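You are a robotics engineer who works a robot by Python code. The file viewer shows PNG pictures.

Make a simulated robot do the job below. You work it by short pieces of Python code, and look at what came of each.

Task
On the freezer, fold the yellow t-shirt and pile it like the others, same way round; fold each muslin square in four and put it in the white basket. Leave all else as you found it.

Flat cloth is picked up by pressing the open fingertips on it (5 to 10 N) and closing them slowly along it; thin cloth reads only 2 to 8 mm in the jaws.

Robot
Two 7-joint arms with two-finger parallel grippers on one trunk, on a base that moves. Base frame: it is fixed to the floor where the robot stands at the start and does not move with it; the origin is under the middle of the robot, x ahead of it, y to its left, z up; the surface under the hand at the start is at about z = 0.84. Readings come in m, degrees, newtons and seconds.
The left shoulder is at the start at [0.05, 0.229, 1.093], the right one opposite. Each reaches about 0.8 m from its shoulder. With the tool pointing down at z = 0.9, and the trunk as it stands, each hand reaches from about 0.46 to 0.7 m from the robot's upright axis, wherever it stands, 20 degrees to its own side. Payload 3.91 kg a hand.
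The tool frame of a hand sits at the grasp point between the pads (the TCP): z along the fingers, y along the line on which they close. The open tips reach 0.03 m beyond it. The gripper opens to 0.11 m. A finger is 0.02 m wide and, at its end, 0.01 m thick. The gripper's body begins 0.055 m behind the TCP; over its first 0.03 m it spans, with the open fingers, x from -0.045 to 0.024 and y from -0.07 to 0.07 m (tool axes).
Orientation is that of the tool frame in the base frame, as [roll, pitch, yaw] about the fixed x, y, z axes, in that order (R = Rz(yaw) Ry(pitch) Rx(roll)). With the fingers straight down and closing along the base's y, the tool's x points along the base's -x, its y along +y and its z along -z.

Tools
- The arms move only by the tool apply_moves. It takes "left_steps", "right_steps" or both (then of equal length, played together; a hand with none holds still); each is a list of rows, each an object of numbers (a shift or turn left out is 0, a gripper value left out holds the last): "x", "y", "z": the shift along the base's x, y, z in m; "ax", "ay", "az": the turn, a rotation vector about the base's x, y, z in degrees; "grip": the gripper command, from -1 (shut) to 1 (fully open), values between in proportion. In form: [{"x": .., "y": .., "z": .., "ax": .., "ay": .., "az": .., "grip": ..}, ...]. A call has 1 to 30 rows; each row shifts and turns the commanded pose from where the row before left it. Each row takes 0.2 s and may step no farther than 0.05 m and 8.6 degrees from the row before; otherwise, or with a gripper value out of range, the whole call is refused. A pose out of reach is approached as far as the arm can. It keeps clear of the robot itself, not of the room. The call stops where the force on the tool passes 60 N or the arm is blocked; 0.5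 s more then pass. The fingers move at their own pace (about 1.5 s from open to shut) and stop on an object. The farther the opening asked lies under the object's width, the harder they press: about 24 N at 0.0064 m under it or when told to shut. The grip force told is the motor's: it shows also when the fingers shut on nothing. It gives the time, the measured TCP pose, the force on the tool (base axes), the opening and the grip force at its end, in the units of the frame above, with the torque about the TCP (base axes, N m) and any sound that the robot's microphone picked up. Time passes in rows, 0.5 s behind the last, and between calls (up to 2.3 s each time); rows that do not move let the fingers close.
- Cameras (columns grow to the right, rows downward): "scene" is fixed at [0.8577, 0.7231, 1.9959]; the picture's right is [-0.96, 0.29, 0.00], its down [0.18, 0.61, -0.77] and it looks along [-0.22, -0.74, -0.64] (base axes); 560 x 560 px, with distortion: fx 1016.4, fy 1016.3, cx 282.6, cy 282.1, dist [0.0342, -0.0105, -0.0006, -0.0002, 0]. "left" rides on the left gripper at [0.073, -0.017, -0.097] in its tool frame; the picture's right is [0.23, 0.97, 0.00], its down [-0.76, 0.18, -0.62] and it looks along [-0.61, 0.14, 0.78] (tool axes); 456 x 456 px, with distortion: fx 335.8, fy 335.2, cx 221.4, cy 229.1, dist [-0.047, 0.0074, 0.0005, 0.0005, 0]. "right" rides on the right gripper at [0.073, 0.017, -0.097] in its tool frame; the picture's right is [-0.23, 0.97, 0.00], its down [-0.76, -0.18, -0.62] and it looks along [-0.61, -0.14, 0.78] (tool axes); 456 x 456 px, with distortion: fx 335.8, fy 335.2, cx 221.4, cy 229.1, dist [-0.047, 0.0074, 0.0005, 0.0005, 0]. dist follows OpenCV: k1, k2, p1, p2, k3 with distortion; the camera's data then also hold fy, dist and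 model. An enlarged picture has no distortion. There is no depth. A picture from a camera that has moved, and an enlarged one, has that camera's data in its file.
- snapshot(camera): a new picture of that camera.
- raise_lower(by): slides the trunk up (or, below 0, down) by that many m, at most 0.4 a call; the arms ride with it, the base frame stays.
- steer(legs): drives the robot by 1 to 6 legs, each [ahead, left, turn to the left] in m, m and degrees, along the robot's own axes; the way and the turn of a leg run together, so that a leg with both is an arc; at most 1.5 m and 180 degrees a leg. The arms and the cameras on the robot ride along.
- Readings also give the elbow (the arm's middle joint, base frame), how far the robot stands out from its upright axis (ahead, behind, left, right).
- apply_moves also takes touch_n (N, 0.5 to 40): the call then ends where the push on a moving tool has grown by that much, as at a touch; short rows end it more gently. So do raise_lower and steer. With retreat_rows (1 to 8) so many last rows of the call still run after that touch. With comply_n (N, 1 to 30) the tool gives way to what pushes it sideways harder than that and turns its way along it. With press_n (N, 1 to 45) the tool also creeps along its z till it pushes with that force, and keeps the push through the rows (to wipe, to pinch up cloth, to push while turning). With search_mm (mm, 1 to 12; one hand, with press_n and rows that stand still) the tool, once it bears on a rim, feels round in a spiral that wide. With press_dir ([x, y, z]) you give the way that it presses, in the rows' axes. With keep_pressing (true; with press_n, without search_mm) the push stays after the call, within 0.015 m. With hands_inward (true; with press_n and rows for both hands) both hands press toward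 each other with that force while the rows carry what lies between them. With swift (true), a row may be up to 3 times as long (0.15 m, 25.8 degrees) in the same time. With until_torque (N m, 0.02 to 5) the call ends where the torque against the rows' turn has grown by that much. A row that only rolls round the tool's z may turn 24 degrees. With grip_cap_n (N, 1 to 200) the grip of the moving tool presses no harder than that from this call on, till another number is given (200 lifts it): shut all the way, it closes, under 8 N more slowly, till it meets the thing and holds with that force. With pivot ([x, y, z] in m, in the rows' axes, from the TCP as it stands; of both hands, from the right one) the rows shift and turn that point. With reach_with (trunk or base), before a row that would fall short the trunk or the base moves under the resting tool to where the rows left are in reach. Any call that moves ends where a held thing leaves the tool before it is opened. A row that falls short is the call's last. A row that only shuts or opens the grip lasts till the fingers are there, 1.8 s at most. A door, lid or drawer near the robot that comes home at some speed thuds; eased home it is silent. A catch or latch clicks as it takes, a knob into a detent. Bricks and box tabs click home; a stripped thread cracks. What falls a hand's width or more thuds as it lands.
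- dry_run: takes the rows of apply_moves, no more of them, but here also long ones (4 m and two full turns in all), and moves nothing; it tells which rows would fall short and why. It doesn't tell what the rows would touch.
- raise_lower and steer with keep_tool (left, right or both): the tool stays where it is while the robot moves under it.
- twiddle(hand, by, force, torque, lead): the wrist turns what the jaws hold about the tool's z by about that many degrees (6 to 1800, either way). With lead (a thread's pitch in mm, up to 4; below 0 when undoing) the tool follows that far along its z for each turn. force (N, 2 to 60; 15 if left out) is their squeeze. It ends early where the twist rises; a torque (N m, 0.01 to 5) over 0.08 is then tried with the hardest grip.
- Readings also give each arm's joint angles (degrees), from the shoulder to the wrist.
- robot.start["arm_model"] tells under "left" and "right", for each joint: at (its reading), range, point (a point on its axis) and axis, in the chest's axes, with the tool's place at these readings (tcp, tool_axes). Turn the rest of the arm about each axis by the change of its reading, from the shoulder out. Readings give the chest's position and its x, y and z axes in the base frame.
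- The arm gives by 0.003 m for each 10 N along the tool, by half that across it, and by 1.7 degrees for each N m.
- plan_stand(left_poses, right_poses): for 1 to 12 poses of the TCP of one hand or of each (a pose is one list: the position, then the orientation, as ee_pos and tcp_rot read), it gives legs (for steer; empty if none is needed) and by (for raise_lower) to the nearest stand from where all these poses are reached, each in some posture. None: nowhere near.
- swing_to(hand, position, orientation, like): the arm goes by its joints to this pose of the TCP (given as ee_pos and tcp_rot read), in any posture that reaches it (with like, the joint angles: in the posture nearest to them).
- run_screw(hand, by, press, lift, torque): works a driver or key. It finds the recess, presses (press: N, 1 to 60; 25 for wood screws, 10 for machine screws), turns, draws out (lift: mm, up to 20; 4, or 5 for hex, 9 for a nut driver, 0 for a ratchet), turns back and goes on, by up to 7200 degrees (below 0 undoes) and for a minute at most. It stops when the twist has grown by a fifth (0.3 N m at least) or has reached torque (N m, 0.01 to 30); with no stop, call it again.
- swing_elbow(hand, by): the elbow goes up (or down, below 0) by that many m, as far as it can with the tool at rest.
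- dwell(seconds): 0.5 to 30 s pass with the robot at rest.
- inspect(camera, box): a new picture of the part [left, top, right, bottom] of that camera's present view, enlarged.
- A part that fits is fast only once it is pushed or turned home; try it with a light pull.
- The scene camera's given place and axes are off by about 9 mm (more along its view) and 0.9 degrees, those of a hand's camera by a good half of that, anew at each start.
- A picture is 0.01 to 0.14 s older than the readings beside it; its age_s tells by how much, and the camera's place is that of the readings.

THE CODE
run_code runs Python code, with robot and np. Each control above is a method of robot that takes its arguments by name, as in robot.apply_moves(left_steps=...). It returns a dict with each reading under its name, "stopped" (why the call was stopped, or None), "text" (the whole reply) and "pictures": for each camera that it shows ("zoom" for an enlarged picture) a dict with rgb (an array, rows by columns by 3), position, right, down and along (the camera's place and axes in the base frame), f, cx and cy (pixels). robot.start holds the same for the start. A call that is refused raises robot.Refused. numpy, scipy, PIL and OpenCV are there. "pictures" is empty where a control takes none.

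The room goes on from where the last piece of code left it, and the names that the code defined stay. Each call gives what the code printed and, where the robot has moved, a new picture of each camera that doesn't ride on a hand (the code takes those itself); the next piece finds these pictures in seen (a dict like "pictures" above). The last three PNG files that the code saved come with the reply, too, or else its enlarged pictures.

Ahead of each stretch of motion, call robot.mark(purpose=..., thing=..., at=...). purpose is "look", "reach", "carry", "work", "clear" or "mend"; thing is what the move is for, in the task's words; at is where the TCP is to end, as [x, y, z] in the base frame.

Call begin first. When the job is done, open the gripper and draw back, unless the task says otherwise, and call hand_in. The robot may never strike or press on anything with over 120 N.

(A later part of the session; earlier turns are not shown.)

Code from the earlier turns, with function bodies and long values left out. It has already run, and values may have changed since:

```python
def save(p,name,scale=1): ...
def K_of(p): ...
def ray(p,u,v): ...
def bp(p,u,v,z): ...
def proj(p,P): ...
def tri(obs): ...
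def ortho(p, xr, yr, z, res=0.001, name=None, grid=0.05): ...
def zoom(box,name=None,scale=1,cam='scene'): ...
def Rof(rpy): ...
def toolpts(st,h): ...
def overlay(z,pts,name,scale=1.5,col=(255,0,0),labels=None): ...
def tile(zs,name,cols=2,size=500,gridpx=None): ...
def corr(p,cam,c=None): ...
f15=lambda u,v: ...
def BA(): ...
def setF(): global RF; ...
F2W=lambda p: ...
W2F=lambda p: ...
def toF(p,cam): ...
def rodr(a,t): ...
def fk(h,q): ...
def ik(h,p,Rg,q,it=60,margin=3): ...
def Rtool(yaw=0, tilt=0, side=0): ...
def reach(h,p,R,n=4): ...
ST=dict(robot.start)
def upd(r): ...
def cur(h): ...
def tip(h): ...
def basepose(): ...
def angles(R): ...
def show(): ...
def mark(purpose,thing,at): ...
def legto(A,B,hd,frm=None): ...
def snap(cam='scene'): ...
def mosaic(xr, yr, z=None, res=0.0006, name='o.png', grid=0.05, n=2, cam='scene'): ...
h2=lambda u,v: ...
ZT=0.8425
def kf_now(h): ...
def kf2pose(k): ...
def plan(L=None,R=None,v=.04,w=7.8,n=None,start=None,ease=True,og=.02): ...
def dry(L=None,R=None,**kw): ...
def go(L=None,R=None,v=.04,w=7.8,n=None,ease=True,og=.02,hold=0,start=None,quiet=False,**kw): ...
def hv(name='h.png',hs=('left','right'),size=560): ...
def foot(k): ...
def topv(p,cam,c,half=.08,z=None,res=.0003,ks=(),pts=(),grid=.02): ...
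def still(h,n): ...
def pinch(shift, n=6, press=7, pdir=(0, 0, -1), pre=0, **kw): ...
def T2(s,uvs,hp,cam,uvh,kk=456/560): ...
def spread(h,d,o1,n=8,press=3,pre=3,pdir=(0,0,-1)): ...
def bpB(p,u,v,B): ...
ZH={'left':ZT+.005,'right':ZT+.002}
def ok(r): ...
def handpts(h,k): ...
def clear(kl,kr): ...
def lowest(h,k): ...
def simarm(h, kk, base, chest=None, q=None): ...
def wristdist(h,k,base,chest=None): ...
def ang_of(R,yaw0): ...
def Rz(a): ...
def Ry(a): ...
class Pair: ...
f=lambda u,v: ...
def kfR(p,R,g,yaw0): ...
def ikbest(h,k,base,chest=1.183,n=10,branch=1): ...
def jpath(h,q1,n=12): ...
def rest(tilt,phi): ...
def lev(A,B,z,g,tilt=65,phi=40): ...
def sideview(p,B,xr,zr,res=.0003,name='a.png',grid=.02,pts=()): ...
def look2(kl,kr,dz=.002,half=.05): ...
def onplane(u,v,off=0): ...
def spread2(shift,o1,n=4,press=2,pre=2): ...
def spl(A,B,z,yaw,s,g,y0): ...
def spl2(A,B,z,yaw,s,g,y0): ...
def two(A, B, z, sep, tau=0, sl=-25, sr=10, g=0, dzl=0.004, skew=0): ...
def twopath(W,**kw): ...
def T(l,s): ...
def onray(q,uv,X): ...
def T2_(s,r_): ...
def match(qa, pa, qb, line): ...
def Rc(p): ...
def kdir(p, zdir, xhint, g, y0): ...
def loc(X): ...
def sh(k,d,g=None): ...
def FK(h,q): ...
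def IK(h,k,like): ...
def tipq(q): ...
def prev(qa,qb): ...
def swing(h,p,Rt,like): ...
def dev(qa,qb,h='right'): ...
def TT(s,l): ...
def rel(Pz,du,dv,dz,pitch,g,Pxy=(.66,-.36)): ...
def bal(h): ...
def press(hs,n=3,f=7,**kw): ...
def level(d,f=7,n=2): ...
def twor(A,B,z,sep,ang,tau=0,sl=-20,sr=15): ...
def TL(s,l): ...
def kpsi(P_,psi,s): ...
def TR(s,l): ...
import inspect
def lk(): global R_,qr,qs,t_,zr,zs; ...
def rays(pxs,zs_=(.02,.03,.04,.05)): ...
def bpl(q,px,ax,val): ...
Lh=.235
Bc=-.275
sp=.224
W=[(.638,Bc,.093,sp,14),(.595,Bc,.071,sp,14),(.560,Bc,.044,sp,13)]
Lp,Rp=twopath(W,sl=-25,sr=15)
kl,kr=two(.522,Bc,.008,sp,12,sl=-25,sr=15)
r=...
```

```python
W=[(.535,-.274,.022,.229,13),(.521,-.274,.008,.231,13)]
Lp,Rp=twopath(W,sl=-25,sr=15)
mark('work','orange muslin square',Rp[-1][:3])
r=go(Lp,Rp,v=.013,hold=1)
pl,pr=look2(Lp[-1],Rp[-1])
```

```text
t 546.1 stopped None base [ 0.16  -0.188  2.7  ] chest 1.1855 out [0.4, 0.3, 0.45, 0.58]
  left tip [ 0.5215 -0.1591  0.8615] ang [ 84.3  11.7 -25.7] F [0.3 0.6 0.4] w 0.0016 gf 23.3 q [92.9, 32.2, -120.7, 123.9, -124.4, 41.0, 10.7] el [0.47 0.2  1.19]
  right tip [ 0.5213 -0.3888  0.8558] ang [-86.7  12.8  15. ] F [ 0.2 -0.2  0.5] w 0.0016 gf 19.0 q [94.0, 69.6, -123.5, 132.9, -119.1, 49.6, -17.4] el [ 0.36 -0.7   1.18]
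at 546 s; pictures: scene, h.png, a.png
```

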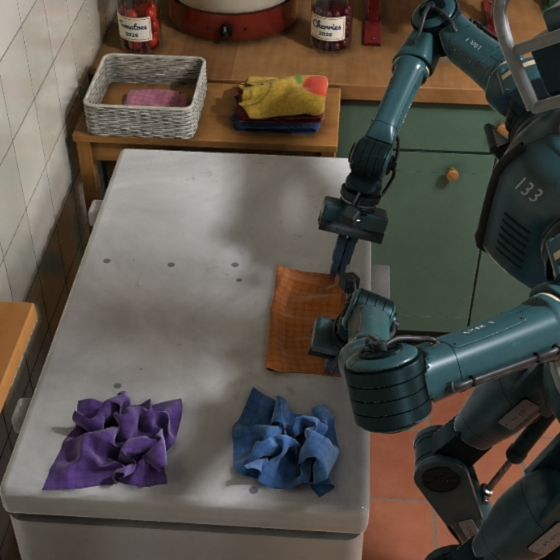

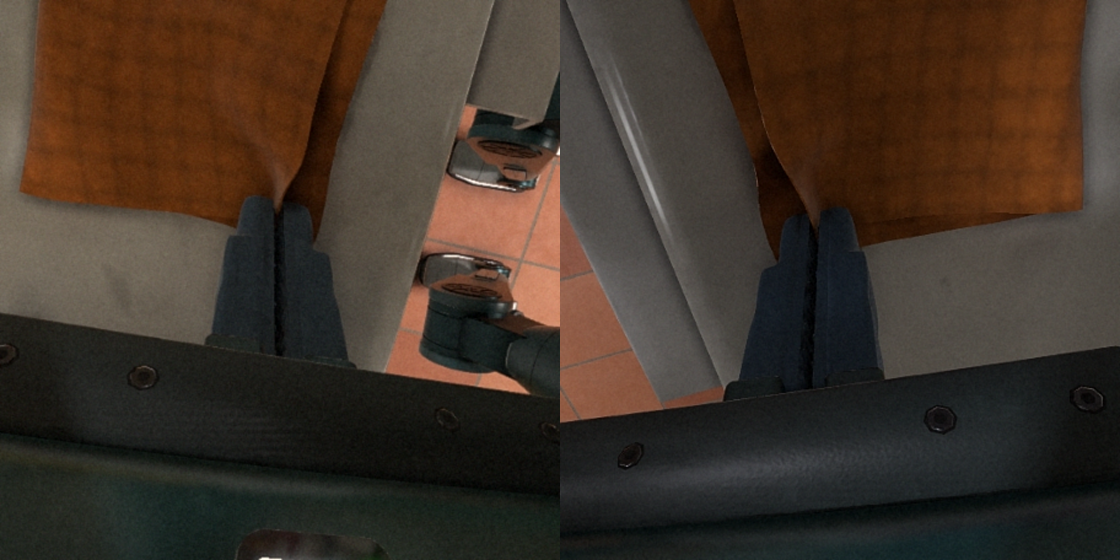

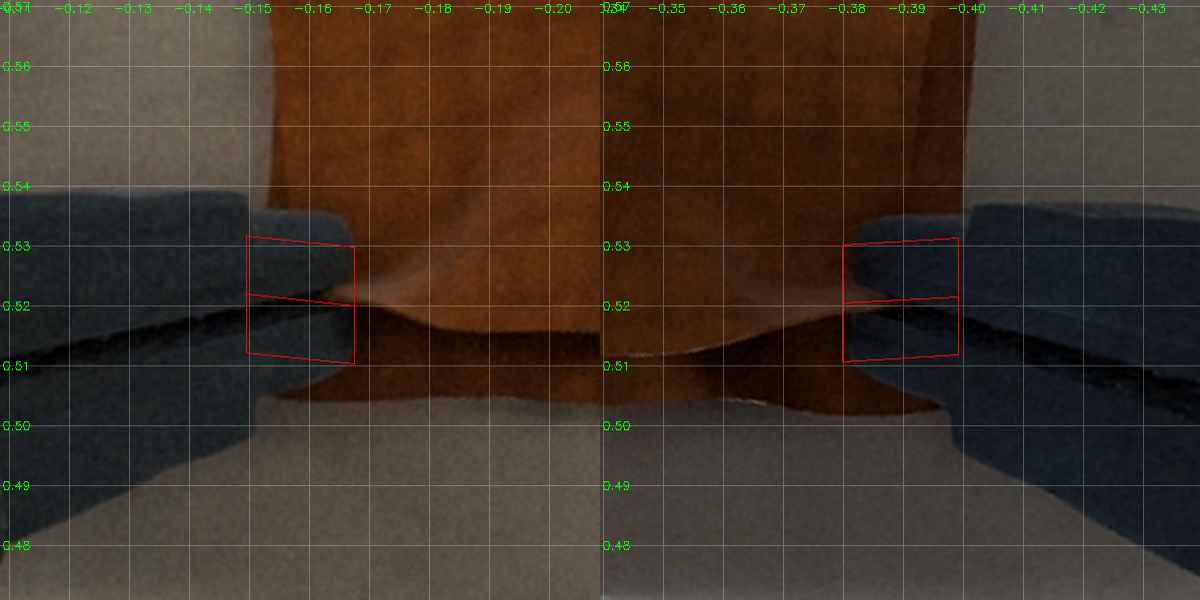

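```python
a,b=kf_now('left'),kf_now('right')
Lp=[sh(a,[-.011,.001,.003],.02),sh(a,[-.020,.004,.012],.026),sh(a,[-.03,.02,.05],.03)]
Rp=[sh(b,[-.011,-.001,.003],.02),sh(b,[-.020,-.004,.012],.026),sh(b,[-.02,-.015,.05],.034)]
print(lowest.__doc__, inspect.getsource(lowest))
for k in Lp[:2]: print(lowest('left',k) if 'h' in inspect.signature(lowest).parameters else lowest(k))
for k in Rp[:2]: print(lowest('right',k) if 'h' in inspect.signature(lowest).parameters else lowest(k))
kpL=[.44,.03,ZT+.15,90,-4,-15,.03]; kpR=[.565,-.372,ZT+.045,-180,0,0,.038]
r=dry(Lp+[kpL],Rp+[kpR],v=.03,og=.008)
```

```text
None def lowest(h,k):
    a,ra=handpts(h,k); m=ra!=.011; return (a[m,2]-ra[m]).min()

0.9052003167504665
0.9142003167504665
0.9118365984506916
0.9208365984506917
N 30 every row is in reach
at 546 s; pictures: scene
```

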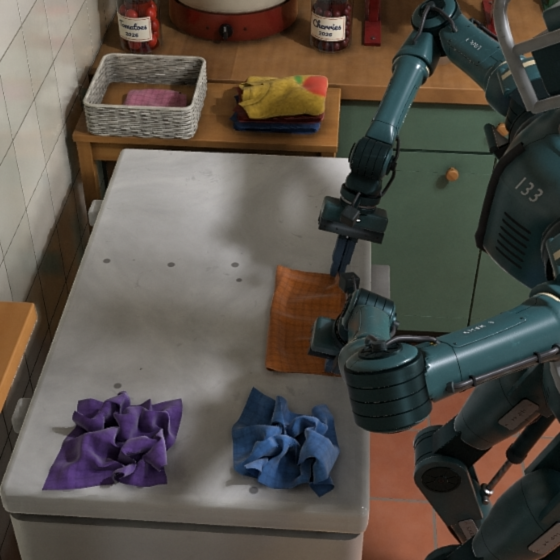

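```python
mark('clear','orange muslin square',Rp[-1][:3])
r=go(Lp,Rp,v=.02,og=.007)
pl,pr=hv()
zoom([230,240,380,390],'a.png',1.3);
```

```text
t 548.0 stopped None base [ 0.16  -0.188  2.7  ] chest 1.1843 out [0.38, 0.3, 0.48, 0.59]
  left tip [ 0.4905 -0.1396  0.9118] ang [ 84.3  11.7 -25.6] F [0.2 0.4 0.1] w 0.0281 gf 0.1 q [100.5, 38.5, -119.4, 134.8, -119.4, 44.8, 11.3] el [0.44 0.23 1.22]
  right tip [ 0.5008 -0.4038  0.906 ] ang [-86.9  12.9  15. ] F [ 0.1 -0.5 -0.5] w 0.0329 gf 0.0 q [100.6, 79.2, -119.6, 140.5, -110.3, 57.6, -23.8] el [ 0.31 -0.71  1.19]
at 548 s; pictures: scene, h.png, a.png
```

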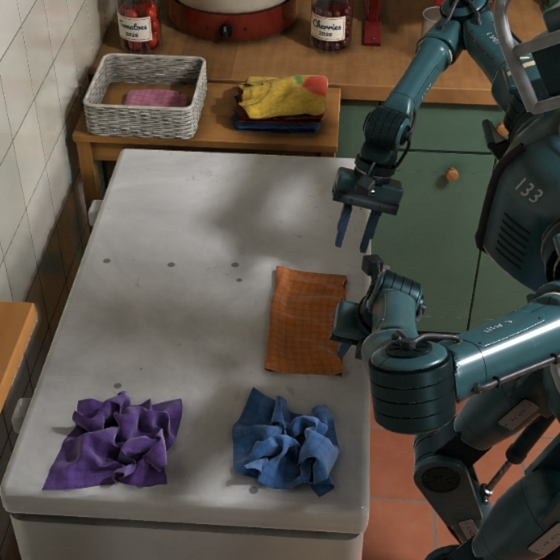

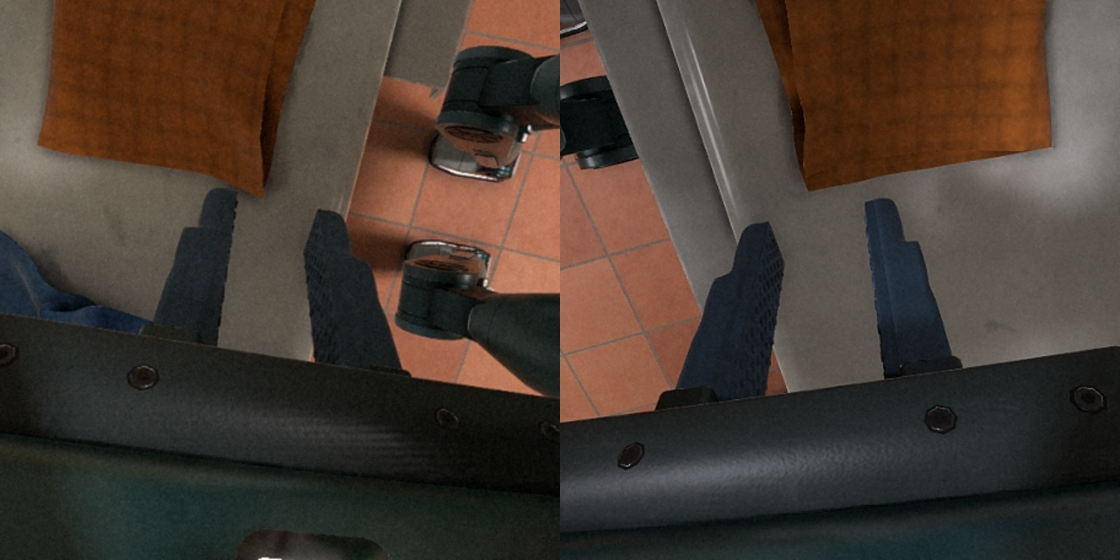

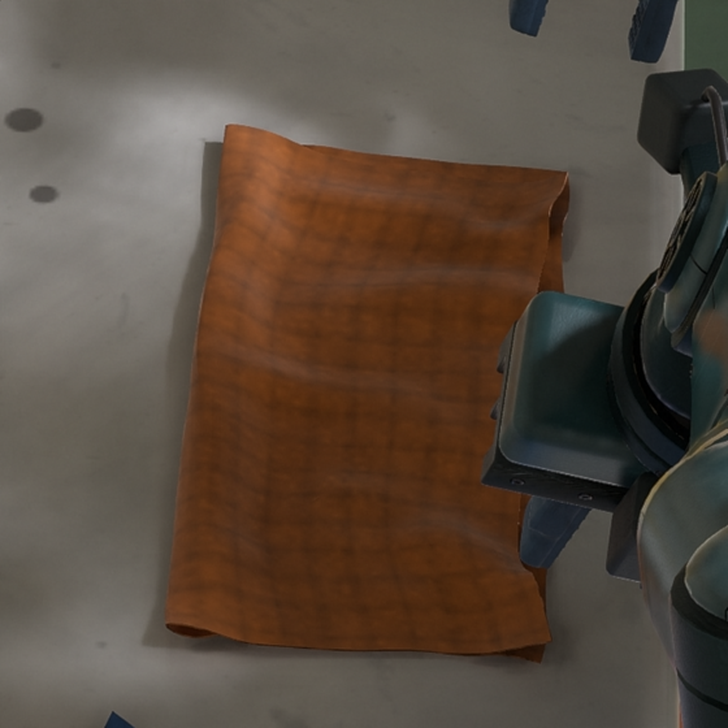

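```python
a=topv(pr,'right',(.57,-.35),half=.09,z=ZH['right']+.003,res=.0003,grid=.01)
b=topv(pl,'left',(.57,-.2),half=.09,z=ZH['left']+.003,res=.0003,grid=.01)
tile([b,a],'a.png',size=750)
q,im=mosaic((.47,.67),(-.43,-.12),z=ZT+.003,res=.0004,name='o.png',grid=.02)
```

```text
at 548 s; pictures: a.png, o.png
```

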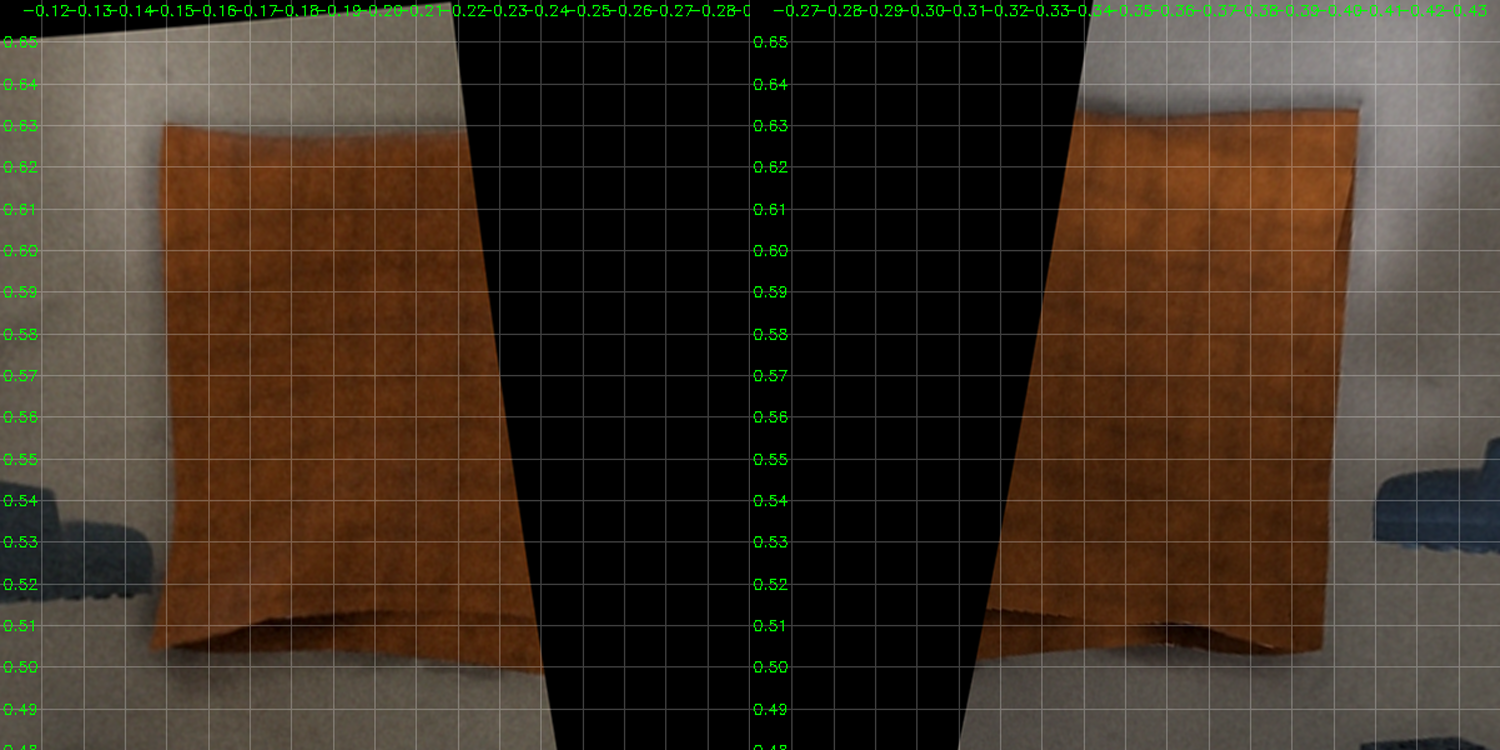

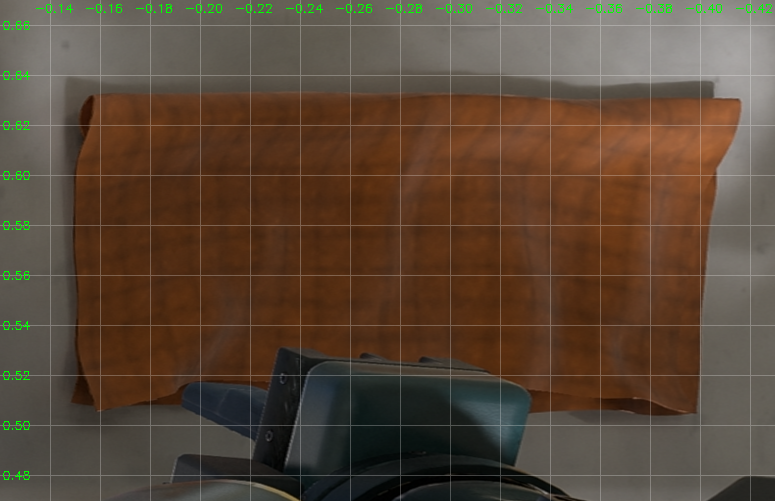

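```python
kp=np.array([.568,-.3775,ZT+.022,-183,0,0,.036])
Rp=[[.535,-.392,ZT+.06,-135,7,7,.035],kp]; Lp=[[.465,-.06,ZT+.115,87,4,-20,.03],kpL]
r=dry(Lp,Rp)
if 'every row' in r['text']:
    mark('reach','orange muslin square',kp[:3])
    r=go(Lp,Rp,hold=2)
    M0={'right':(np.array(ST['right_moment']),np.array(ST['right_wrist_force']))}
    pr=snap('right'); a=topv(pr,'right',kp,half=.07,z=ZH['right']+.003,res=.0002,grid=.01,ks=[sh(kp,[0,0,-.018])])
    tile([pr,a],'a.png',size=700)
```

```text
N 14 every row is in reach
t 551.4 stopped None base [ 0.16  -0.188  2.7  ] chest 1.1848 out [0.5, 0.3, 0.58, 0.52]
  left tip [0.4402 0.0305 0.9922] ang [ 89.7  -4.  -15.1] F [ 0.2  0.4 -0.4] w 0.0281 gf 0.2 q [123.7, 71.9, -122.0, 137.3, -71.4, 72.2, -33.8] el [0.29 0.33 1.24]
  right tip [ 0.5681 -0.3777  0.8644] ang [176.8   0.2   0.3] F [ 0.  -0.4 -0.3] w 0.036 gf 0.1 q [93.9, 49.9, -114.3, 115.0, -97.2, 69.3, 71.8] el [ 0.45 -0.63  1.19]
at 551 s; pictures: scene, a.png
```

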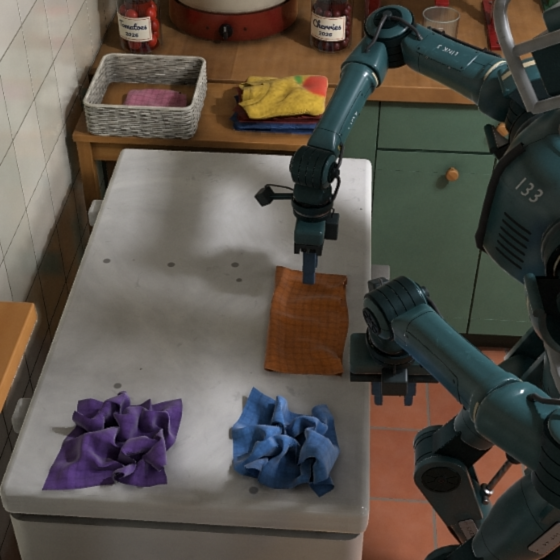

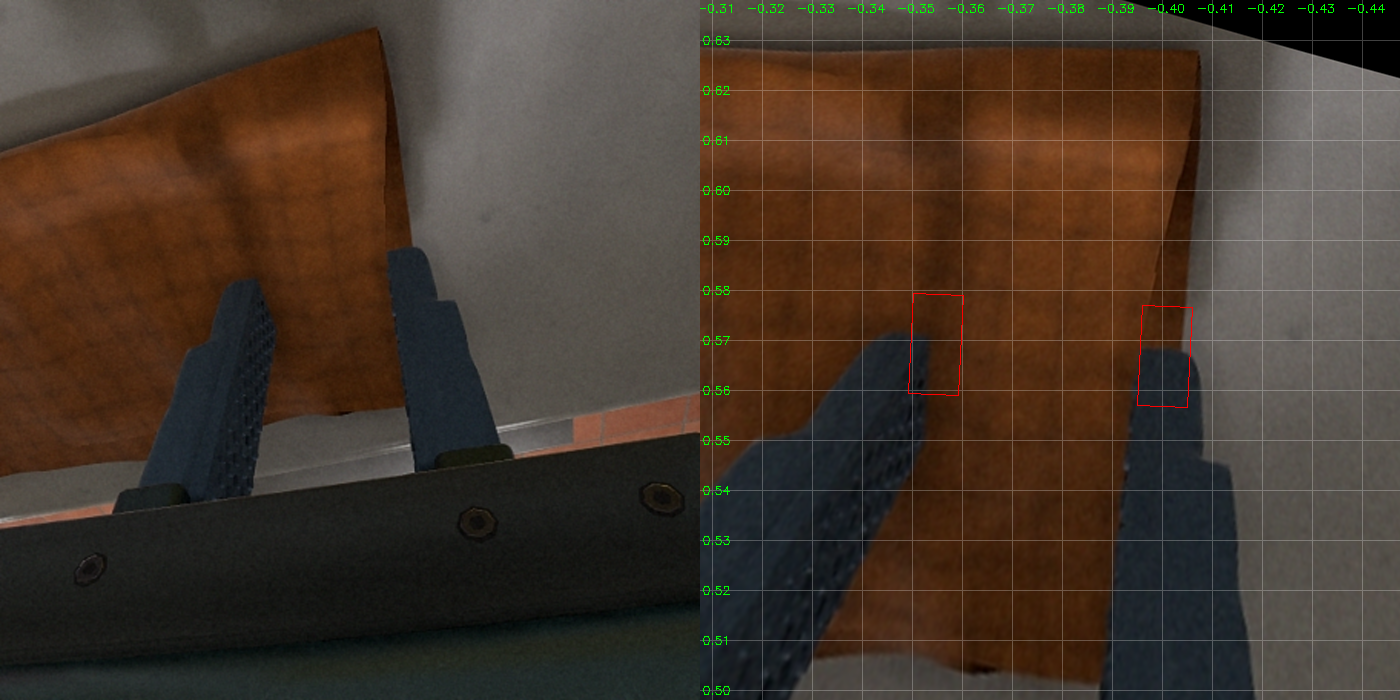

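```python
kq=np.array([.568,-.374,.8505,-183,0,0,.036])
mark('reach','orange muslin square',kq[:3])
r=go(R=[kq],v=.008,quiet=True,grip_cap_n=200)
r=press(['right'],n=5,f=7); show(); bal('right')
zr=zoom([110,110,310,310],'a.png',1.5,cam='right')
```

```text
t 553.5 stopped None base [ 0.16  -0.188  2.7  ] chest 1.1847 out [0.5, 0.3, 0.58, 0.52]
  left tip [0.4399 0.0307 0.9919] ang [ 89.7  -3.9 -15.1] F [ 0.4  0.3 -0.1] w 0.0281 gf 0.0 q [123.6, 71.9, -122.0, 137.3, -71.5, 72.1, -33.8] el [0.29 0.33 1.24]
  right tip [ 0.5686 -0.3738  0.8474] ang [ 1.772e+02 -0.000e+00 -1.000e-01] F [-1.1 -0.3  7.1] w 0.036 gf 0.1 q [91.6, 48.2, -114.8, 113.3, -98.8, 68.0, 72.1] el [ 0.45 -0.63  1.18]
right Fz 7.4 centre of pressure along tool y -0.001 finger at 0.023 y [-0.05 -1.    0.  ]
at 553 s; pictures: scene, a.png
```

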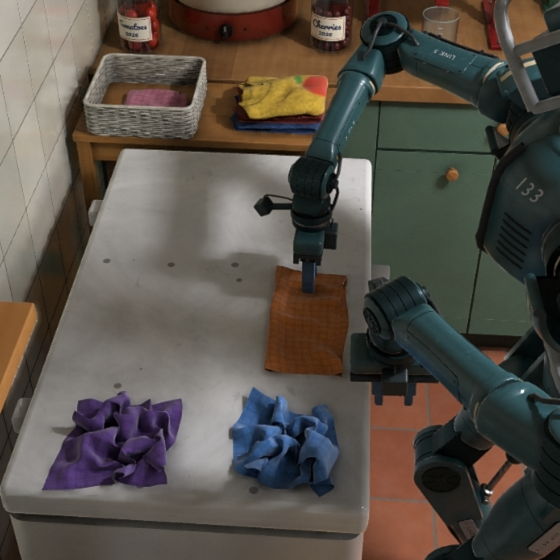

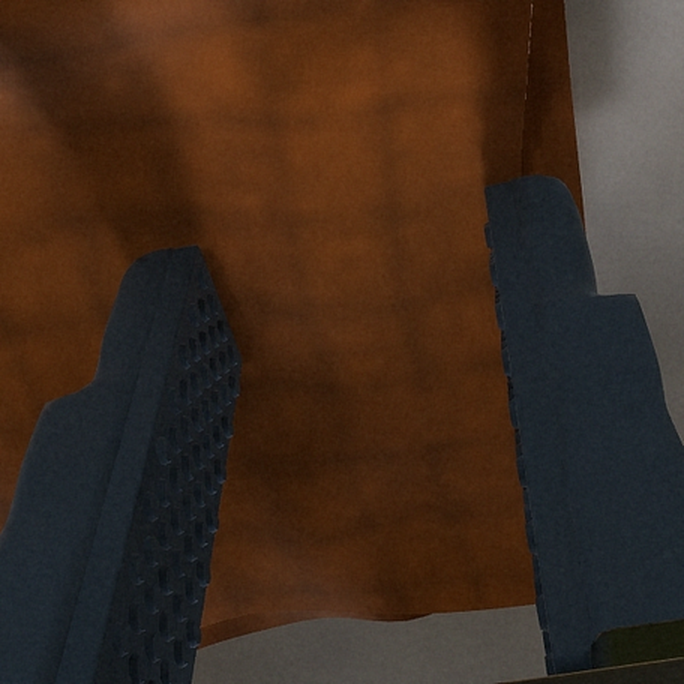

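```python
mark('work','orange muslin square',tip('right')+[.001,.016,0])
r=pinch({'right':(.0008,.016)},n=7,press=7)
zr=zoom([60,20,360,320],cam='right'); zs=zoom([250,230,370,350]); tile([zs,zr],'a.png',size=750)
```

```text
t 555.4 stopped None base [ 0.16  -0.188  2.7  ] chest 1.1847 out [0.5, 0.3, 0.58, 0.5]
  left tip [0.4401 0.0305 0.9922] ang [ 89.7  -3.9 -15.1] F [ 0.2  0.2 -0.2] w 0.0281 gf 0.0 q [123.7, 71.9, -122.0, 137.3, -71.4, 72.2, -33.8] el [0.29 0.33 1.24]
  right tip [ 0.5695 -0.3579  0.8475] ang [1.772e+02 3.000e-01 1.000e-01] F [ 0.8 -1.8  6.2] w 0.0034 gf 3.1 q [91.0, 45.7, -114.0, 112.9, -99.1, 68.2, 74.2] el [ 0.46 -0.62  1.18]
at 555 s; pictures: scene, a.png
```

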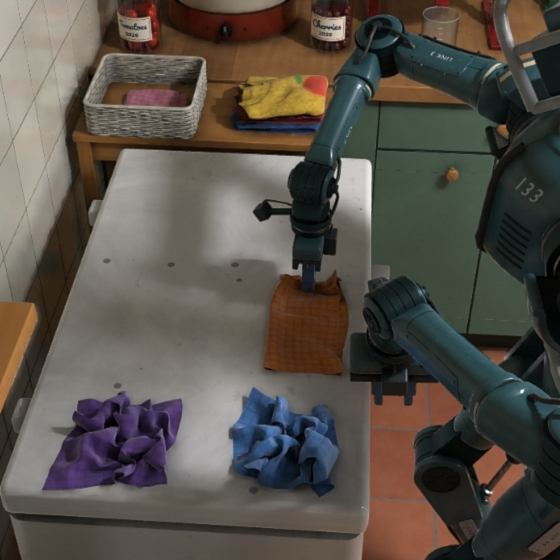

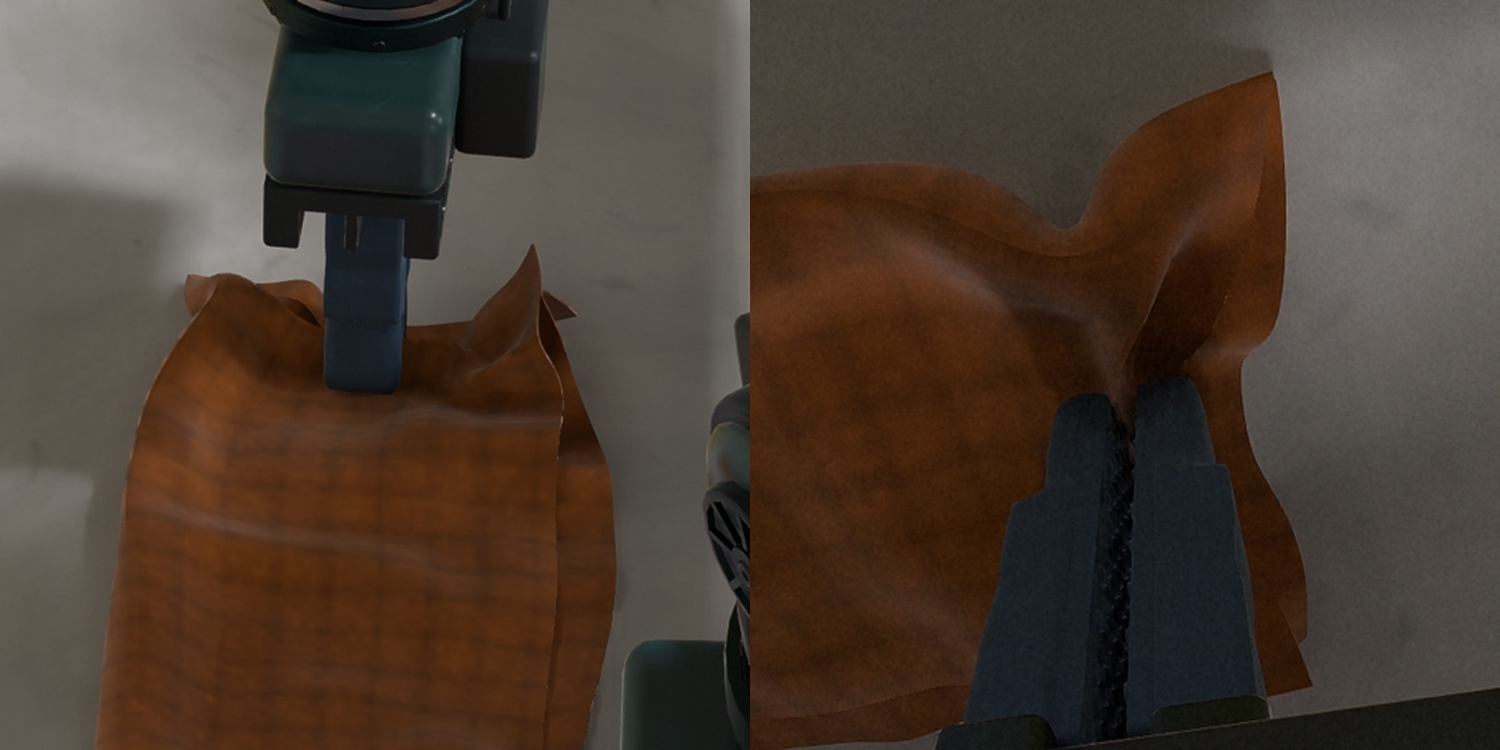

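```python
r=upd(robot.apply_moves(right_steps=[dict(grip=-1)]*2,grip_cap_n=20)); show()
kn=kf_now('right'); kb=sh(kn,[0,.002,.016],0)
mark('work','orange muslin square',kb[:3])
r=go(R=[kb],v=.008)
zr=zoom([60,20,360,320],cam='right'); zs=zoom([250,230,370,350]); tile([zs,zr],'a.png',size=750)
```

```text
t 556.0 stopped None base [ 0.16  -0.188  2.7  ] chest 1.1848 out [0.5, 0.3, 0.58, 0.5]
  left tip [0.44   0.0306 0.9923] ang [ 89.7  -3.9 -15.1] F [ 0.3  0.2 -0.1] w 0.0281 gf 0.1 q [123.7, 71.9, -122.0, 137.3, -71.4, 72.2, -33.8] el [0.29 0.33 1.24]
  right tip [ 0.5695 -0.3574  0.8474] ang [ 1.772e+02  1.000e-01 -0.000e+00] F [ 0.3 -1.7  8.8] w 0.002 gf 24.4 q [91.0, 45.4, -114.0, 112.6, -98.8, 68.3, 74.2] el [ 0.46 -0.61  1.18]
t 557.1 stopped None base [ 0.16  -0.188  2.7  ] chest 1.1847 out [0.5, 0.3, 0.58, 0.5]
  left tip [0.4402 0.0305 0.9922] ang [ 89.7  -3.9 -15.1] F [ 0.   0.4 -0.3] w 0.0281 gf 0.1 q [123.7, 71.9, -122.0, 137.4, -71.4, 72.2, -33.8] el [0.29 0.33 1.24]
  right tip [ 0.5691 -0.3562  0.8596] ang [ 1.772e+02 -0.000e+00 -1.000e-01] F [ 0.2 -0.8 -0.4] w 0.002 gf 23.9 q [92.2, 45.8, -113.1, 113.5, -97.4, 69.8, 74.2] el [ 0.46 -0.62  1.19]
at 557 s; pictures: scene, a.png
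```

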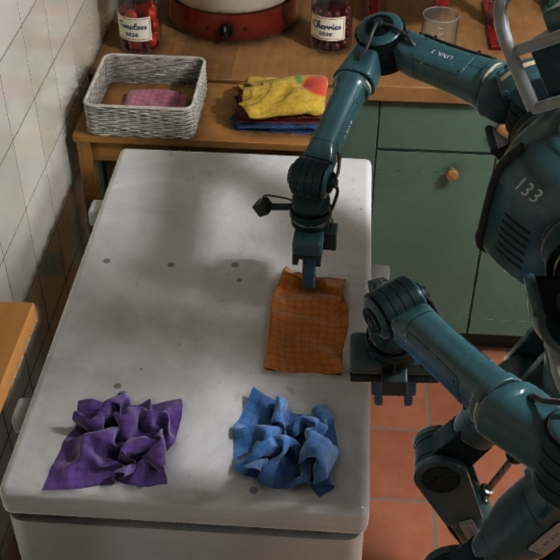

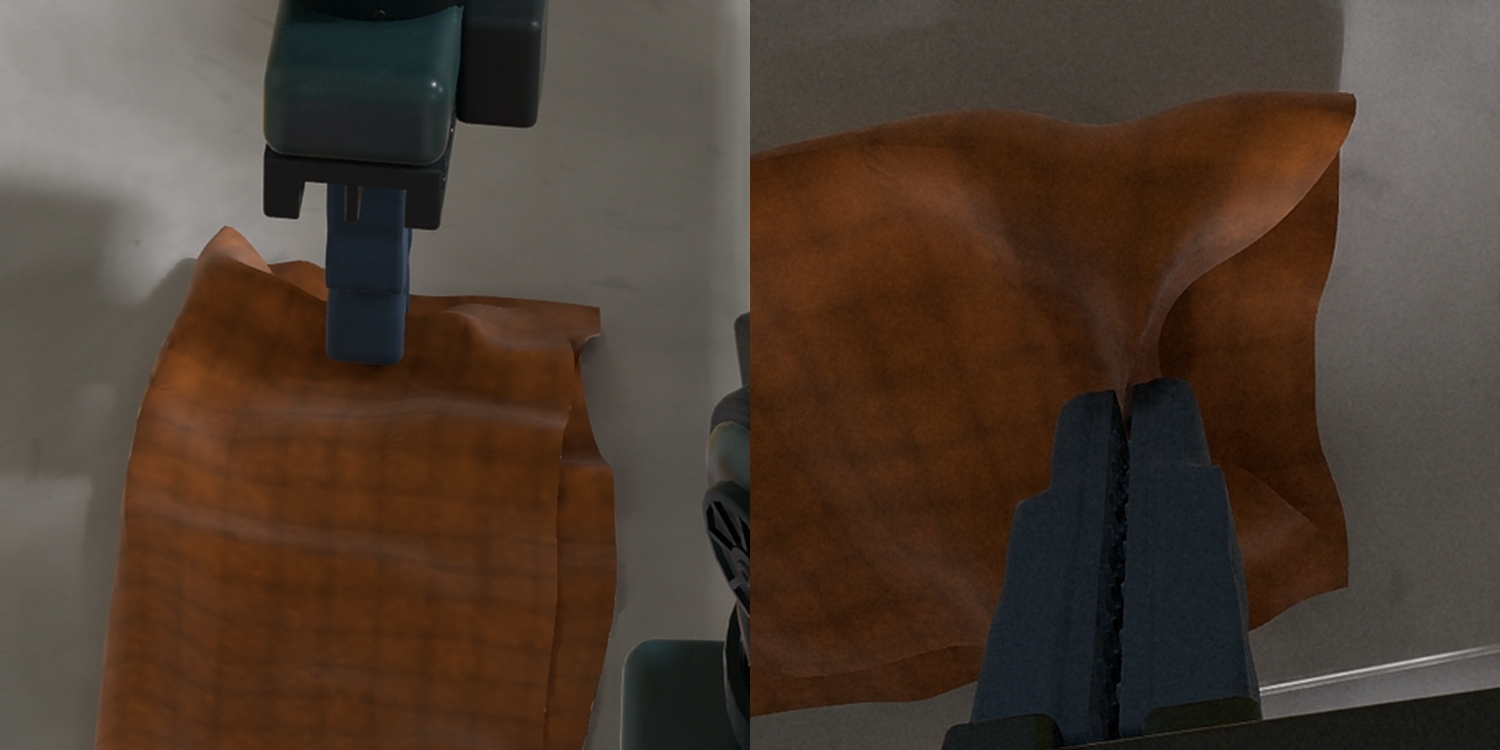

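```python
kn=kf_now('right')
Rp=[np.r_[.569,-.358,.853,kn[3:6],0],np.r_[.5685,-.372,.853,kn[3:6],.024],np.r_[.568,-.3795,.859,kn[3:6],.038]]
mark('mend','orange muslin square',Rp[-1][:3])
r=go(R=Rp,v=.008,og=.008,hold=2,grip_cap_n=200)
pr=snap('right'); kq=np.r_[.568,-.3795,.8475,kn[3:6],.038]
a=topv(pr,'right',kq,half=.07,z=ZH['right']+.003,res=.0002,grid=.01,ks=[kq])
zr=zoom([60,20,360,320],cam='right'); zs=zoom([250,230,370,350]); tile([zs,zr,a],'a.png',cols=3,size=640)
```

```text
t 558.9 stopped None base [ 0.16  -0.188  2.7  ] chest 1.1848 out [0.5, 0.3, 0.58, 0.52]
  left tip [0.4402 0.0305 0.9921] ang [ 89.7  -3.9 -15.1] F [ 0.2  0.4 -0.3] w 0.0281 gf 0.1 q [123.7, 71.9, -122.0, 137.4, -71.4, 72.2, -33.8] el [0.29 0.33 1.24]
  right tip [ 0.5674 -0.3789  0.8594] ang [177.2  -0.   -0. ] F [ 0.1 -0.5 -0.3] w 0.038 gf 0.1 q [92.4, 50.0, -113.5, 114.7, -97.9, 69.7, 71.2] el [ 0.45 -0.63  1.19]
at 559 s; pictures: scene, a.png
```

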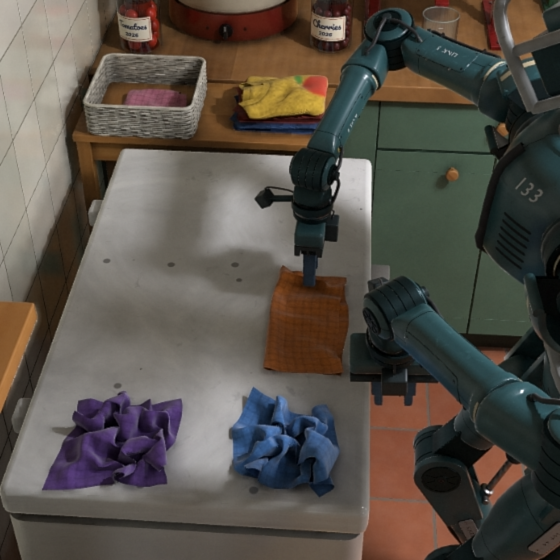

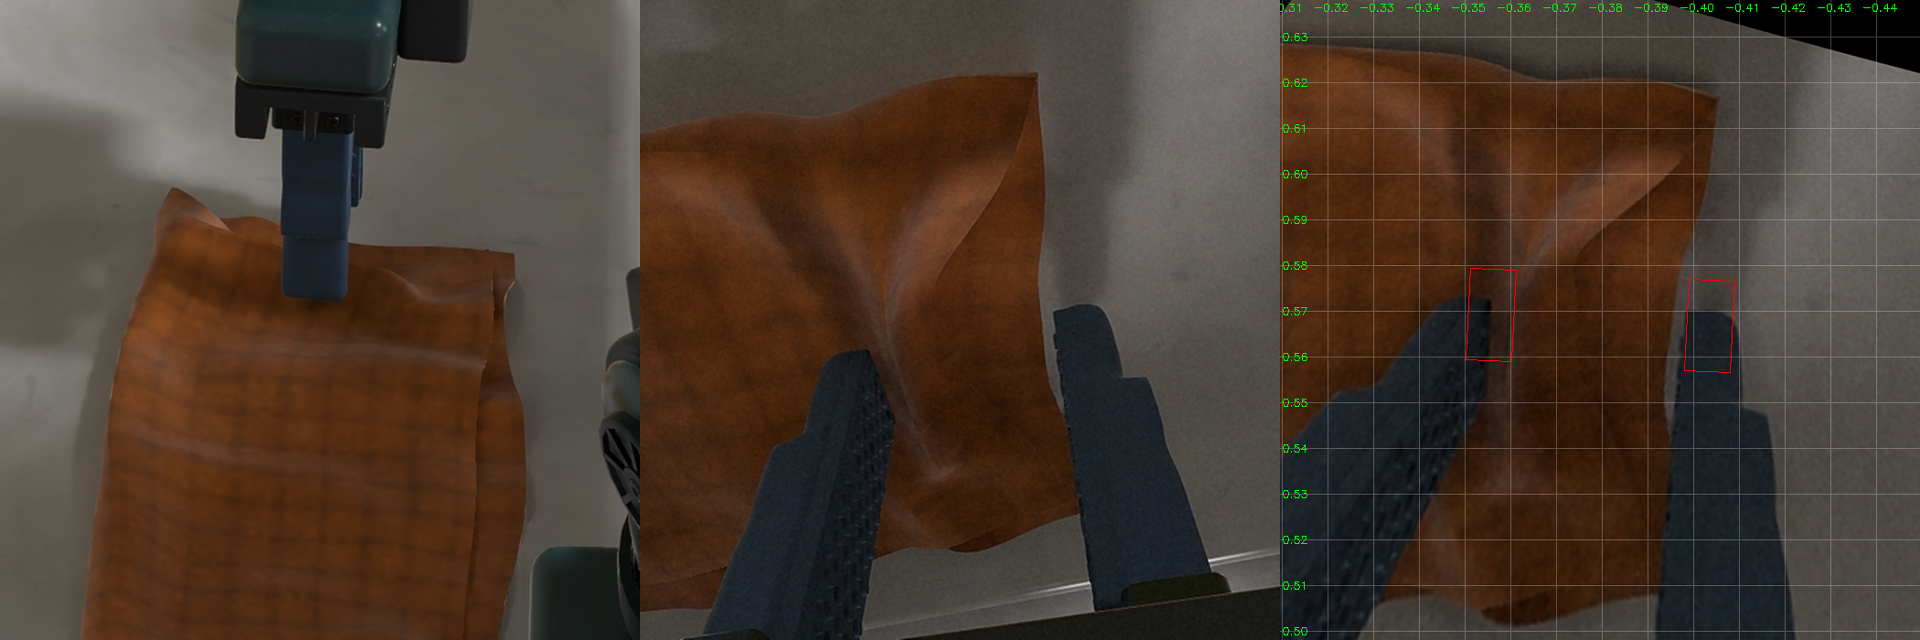

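```python
kq=np.r_[.566,-.3675,.8495,kn[3:6],.041]
mark('mend','orange muslin square',kq[:3])
r=go(R=[sh(kq,[0,-.001,.007]),kq],v=.006,quiet=True)
r=press(['right'],n=5,f=7); show(); bal('right')
zr=zoom([60,20,360,320],cam='right'); zs=zoom([250,230,370,350]); tile([zs,zr],'a.png',size=750)
```

```text
t 561.4 stopped None base [ 0.16  -0.188  2.7  ] chest 1.1848 out [0.5, 0.3, 0.58, 0.51]
  left tip [0.4398 0.0306 0.9919] ang [ 89.7  -3.9 -15.1] F [ 0.1  0.4 -0.2] w 0.0281 gf 0.1 q [123.6, 71.9, -122.0, 137.4, -71.5, 72.2, -33.8] el [0.29 0.33 1.24]
  right tip [ 0.5667 -0.3678  0.8472] ang [177.2   0.2   0.3] F [ 0.3 -1.7  6.7] w 0.0407 gf 0.1 q [90.5, 47.9, -113.5, 113.8, -99.5, 68.5, 73.0] el [ 0.45 -0.62  1.18]
right Fz 7.0 centre of pressure along tool y -0.0214 finger at 0.0255 y [-0.05 -1.   -0.01]
at 561 s; pictures: scene, a.png
```

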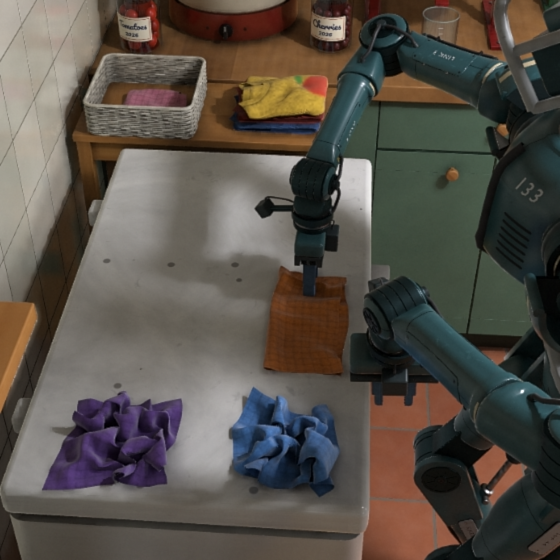

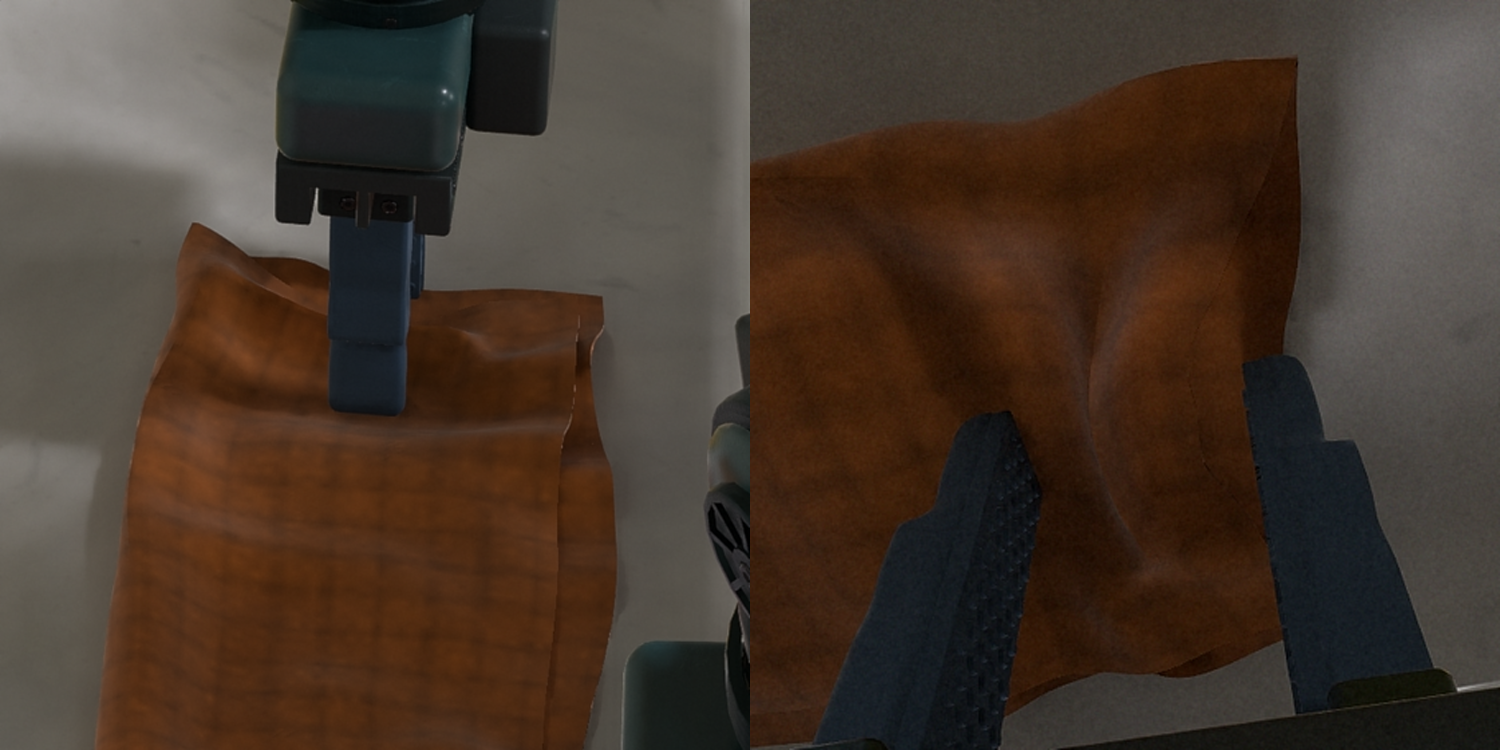

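```python
o=level({'right':-.9},n=3); show()
if o[0][0]<-.012: o=level({'right':-.7},n=3); show()
zr=zoom([150,110,310,270],'a.png',1.5,cam='right')
```

```text
right Fz 7.0 centre of pressure along tool y 0.0042 finger at 0.0255 y [-0.05 -1.   -0.01]
t 562.4 stopped None base [ 0.16  -0.188  2.7  ] chest 1.1848 out [0.5, 0.3, 0.58, 0.52]
  left tip [0.4398 0.0307 0.9921] ang [ 89.7  -3.9 -15.1] F [ 0.2  0.3 -0.2] w 0.0281 gf 0.0 q [123.7, 71.9, -122.0, 137.4, -71.5, 72.2, -33.8] el [0.29 0.33 1.24]
  right tip [ 0.5669 -0.3679  0.8471] ang [177.2   0.2   0.6] F [-0.9 -0.9  6.7] w 0.0409 gf 0.1 q [90.4, 48.2, -113.4, 113.8, -99.5, 68.2, 72.8] el [ 0.45 -0.63  1.18]
at 562 s; pictures: scene, a.png
```

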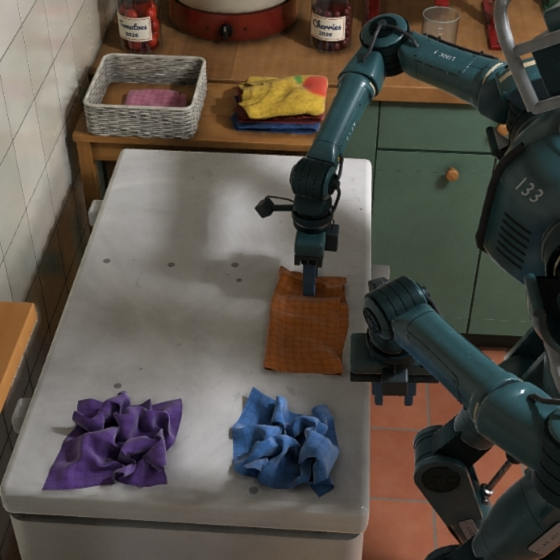

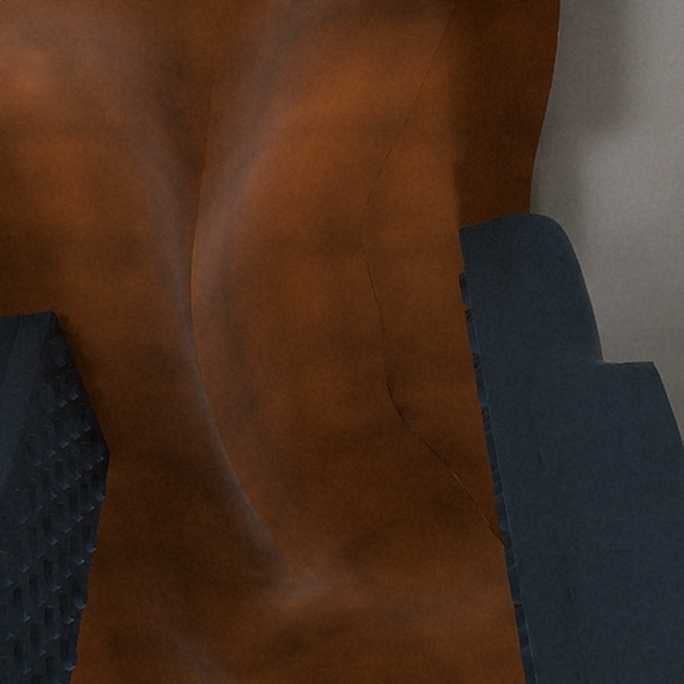

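```python
mark('work','orange muslin square',tip('right')+[.001,.017,0])
r=pinch({'right':(.0008,.017)},n=8,press=7)
z1=zoom([60,20,360,320],cam='right')
r=upd(robot.apply_moves(right_steps=[dict(grip=-1)]*2,grip_cap_n=20)); show()
kn=kf_now('right'); kb=sh(kn,[0,.002,.018],0)
r=go(R=[kb],v=.008)
zr=zoom([60,20,360,320],cam='right'); zs=zoom([250,230,370,350]); tile([zs,z1,zr],'a.png',cols=3,size=640)
```

```text
t 564.6 stopped None base [ 0.16  -0.188  2.7  ] chest 1.1847 out [0.5, 0.3, 0.58, 0.5]
  left tip [0.4399 0.0305 0.9922] ang [ 89.7  -3.9 -15.1] F [ 0.3  0.3 -0.1] w 0.0281 gf 0.0 q [123.7, 71.9, -122.0, 137.4, -71.4, 72.2, -33.8] el [0.29 0.33 1.24]
  right tip [ 0.5681 -0.3514  0.8473] ang [177.1   0.4   0.6] F [ 0.2 -2.2  6.1] w 0.0052 gf 4.5 q [89.9, 45.3, -112.6, 113.1, -99.6, 68.5, 75.1] el [ 0.46 -0.61  1.18]
t 565.1 stopped None base [ 0.16  -0.188  2.7  ] chest 1.1848 out [0.5, 0.3, 0.58, 0.5]
  left tip [0.4398 0.0306 0.9922] ang [ 89.7  -3.9 -15.1] F [ 0.3  0.4 -0.1] w 0.0281 gf 0.1 q [123.7, 71.9, -122.0, 137.4, -71.5, 72.2, -33.8] el [0.29 0.33 1.24]
  right tip [ 0.5684 -0.3514  0.8472] ang [177.1   0.    0.6] F [-0.9 -2.3  8.4] w 0.0025 gf 19.7 q [89.8, 45.2, -112.6, 112.7, -99.1, 68.6, 74.6] el [ 0.46 -0.61  1.18]
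t 566.4 stopped None base [ 0.16  -0.188  2.7  ] chest 1.1848 out [0.5, 0.3, 0.58, 0.5]
  left tip [0.4402 0.0305 0.9922] ang [ 89.7  -3.9 -15.1] F [ 0.2  0.4 -0.4] w 0.0281 gf 0.1 q [123.7, 71.9, -122.0, 137.4, -71.4, 72.2, -33.8] el [0.29 0.33 1.24]
  right tip [ 0.5672 -0.3493  0.8618] ang [ 1.771e+02 -1.000e-01  6.000e-01] F [ 0.1 -0.6 -0.3] w 0.0025 gf 20.4 q [91.2, 45.6, -111.5, 113.9, -97.5, 70.4, 74.9] el [ 0.46 -0.61  1.18]
at 566 s; pictures: scene, a.png
```

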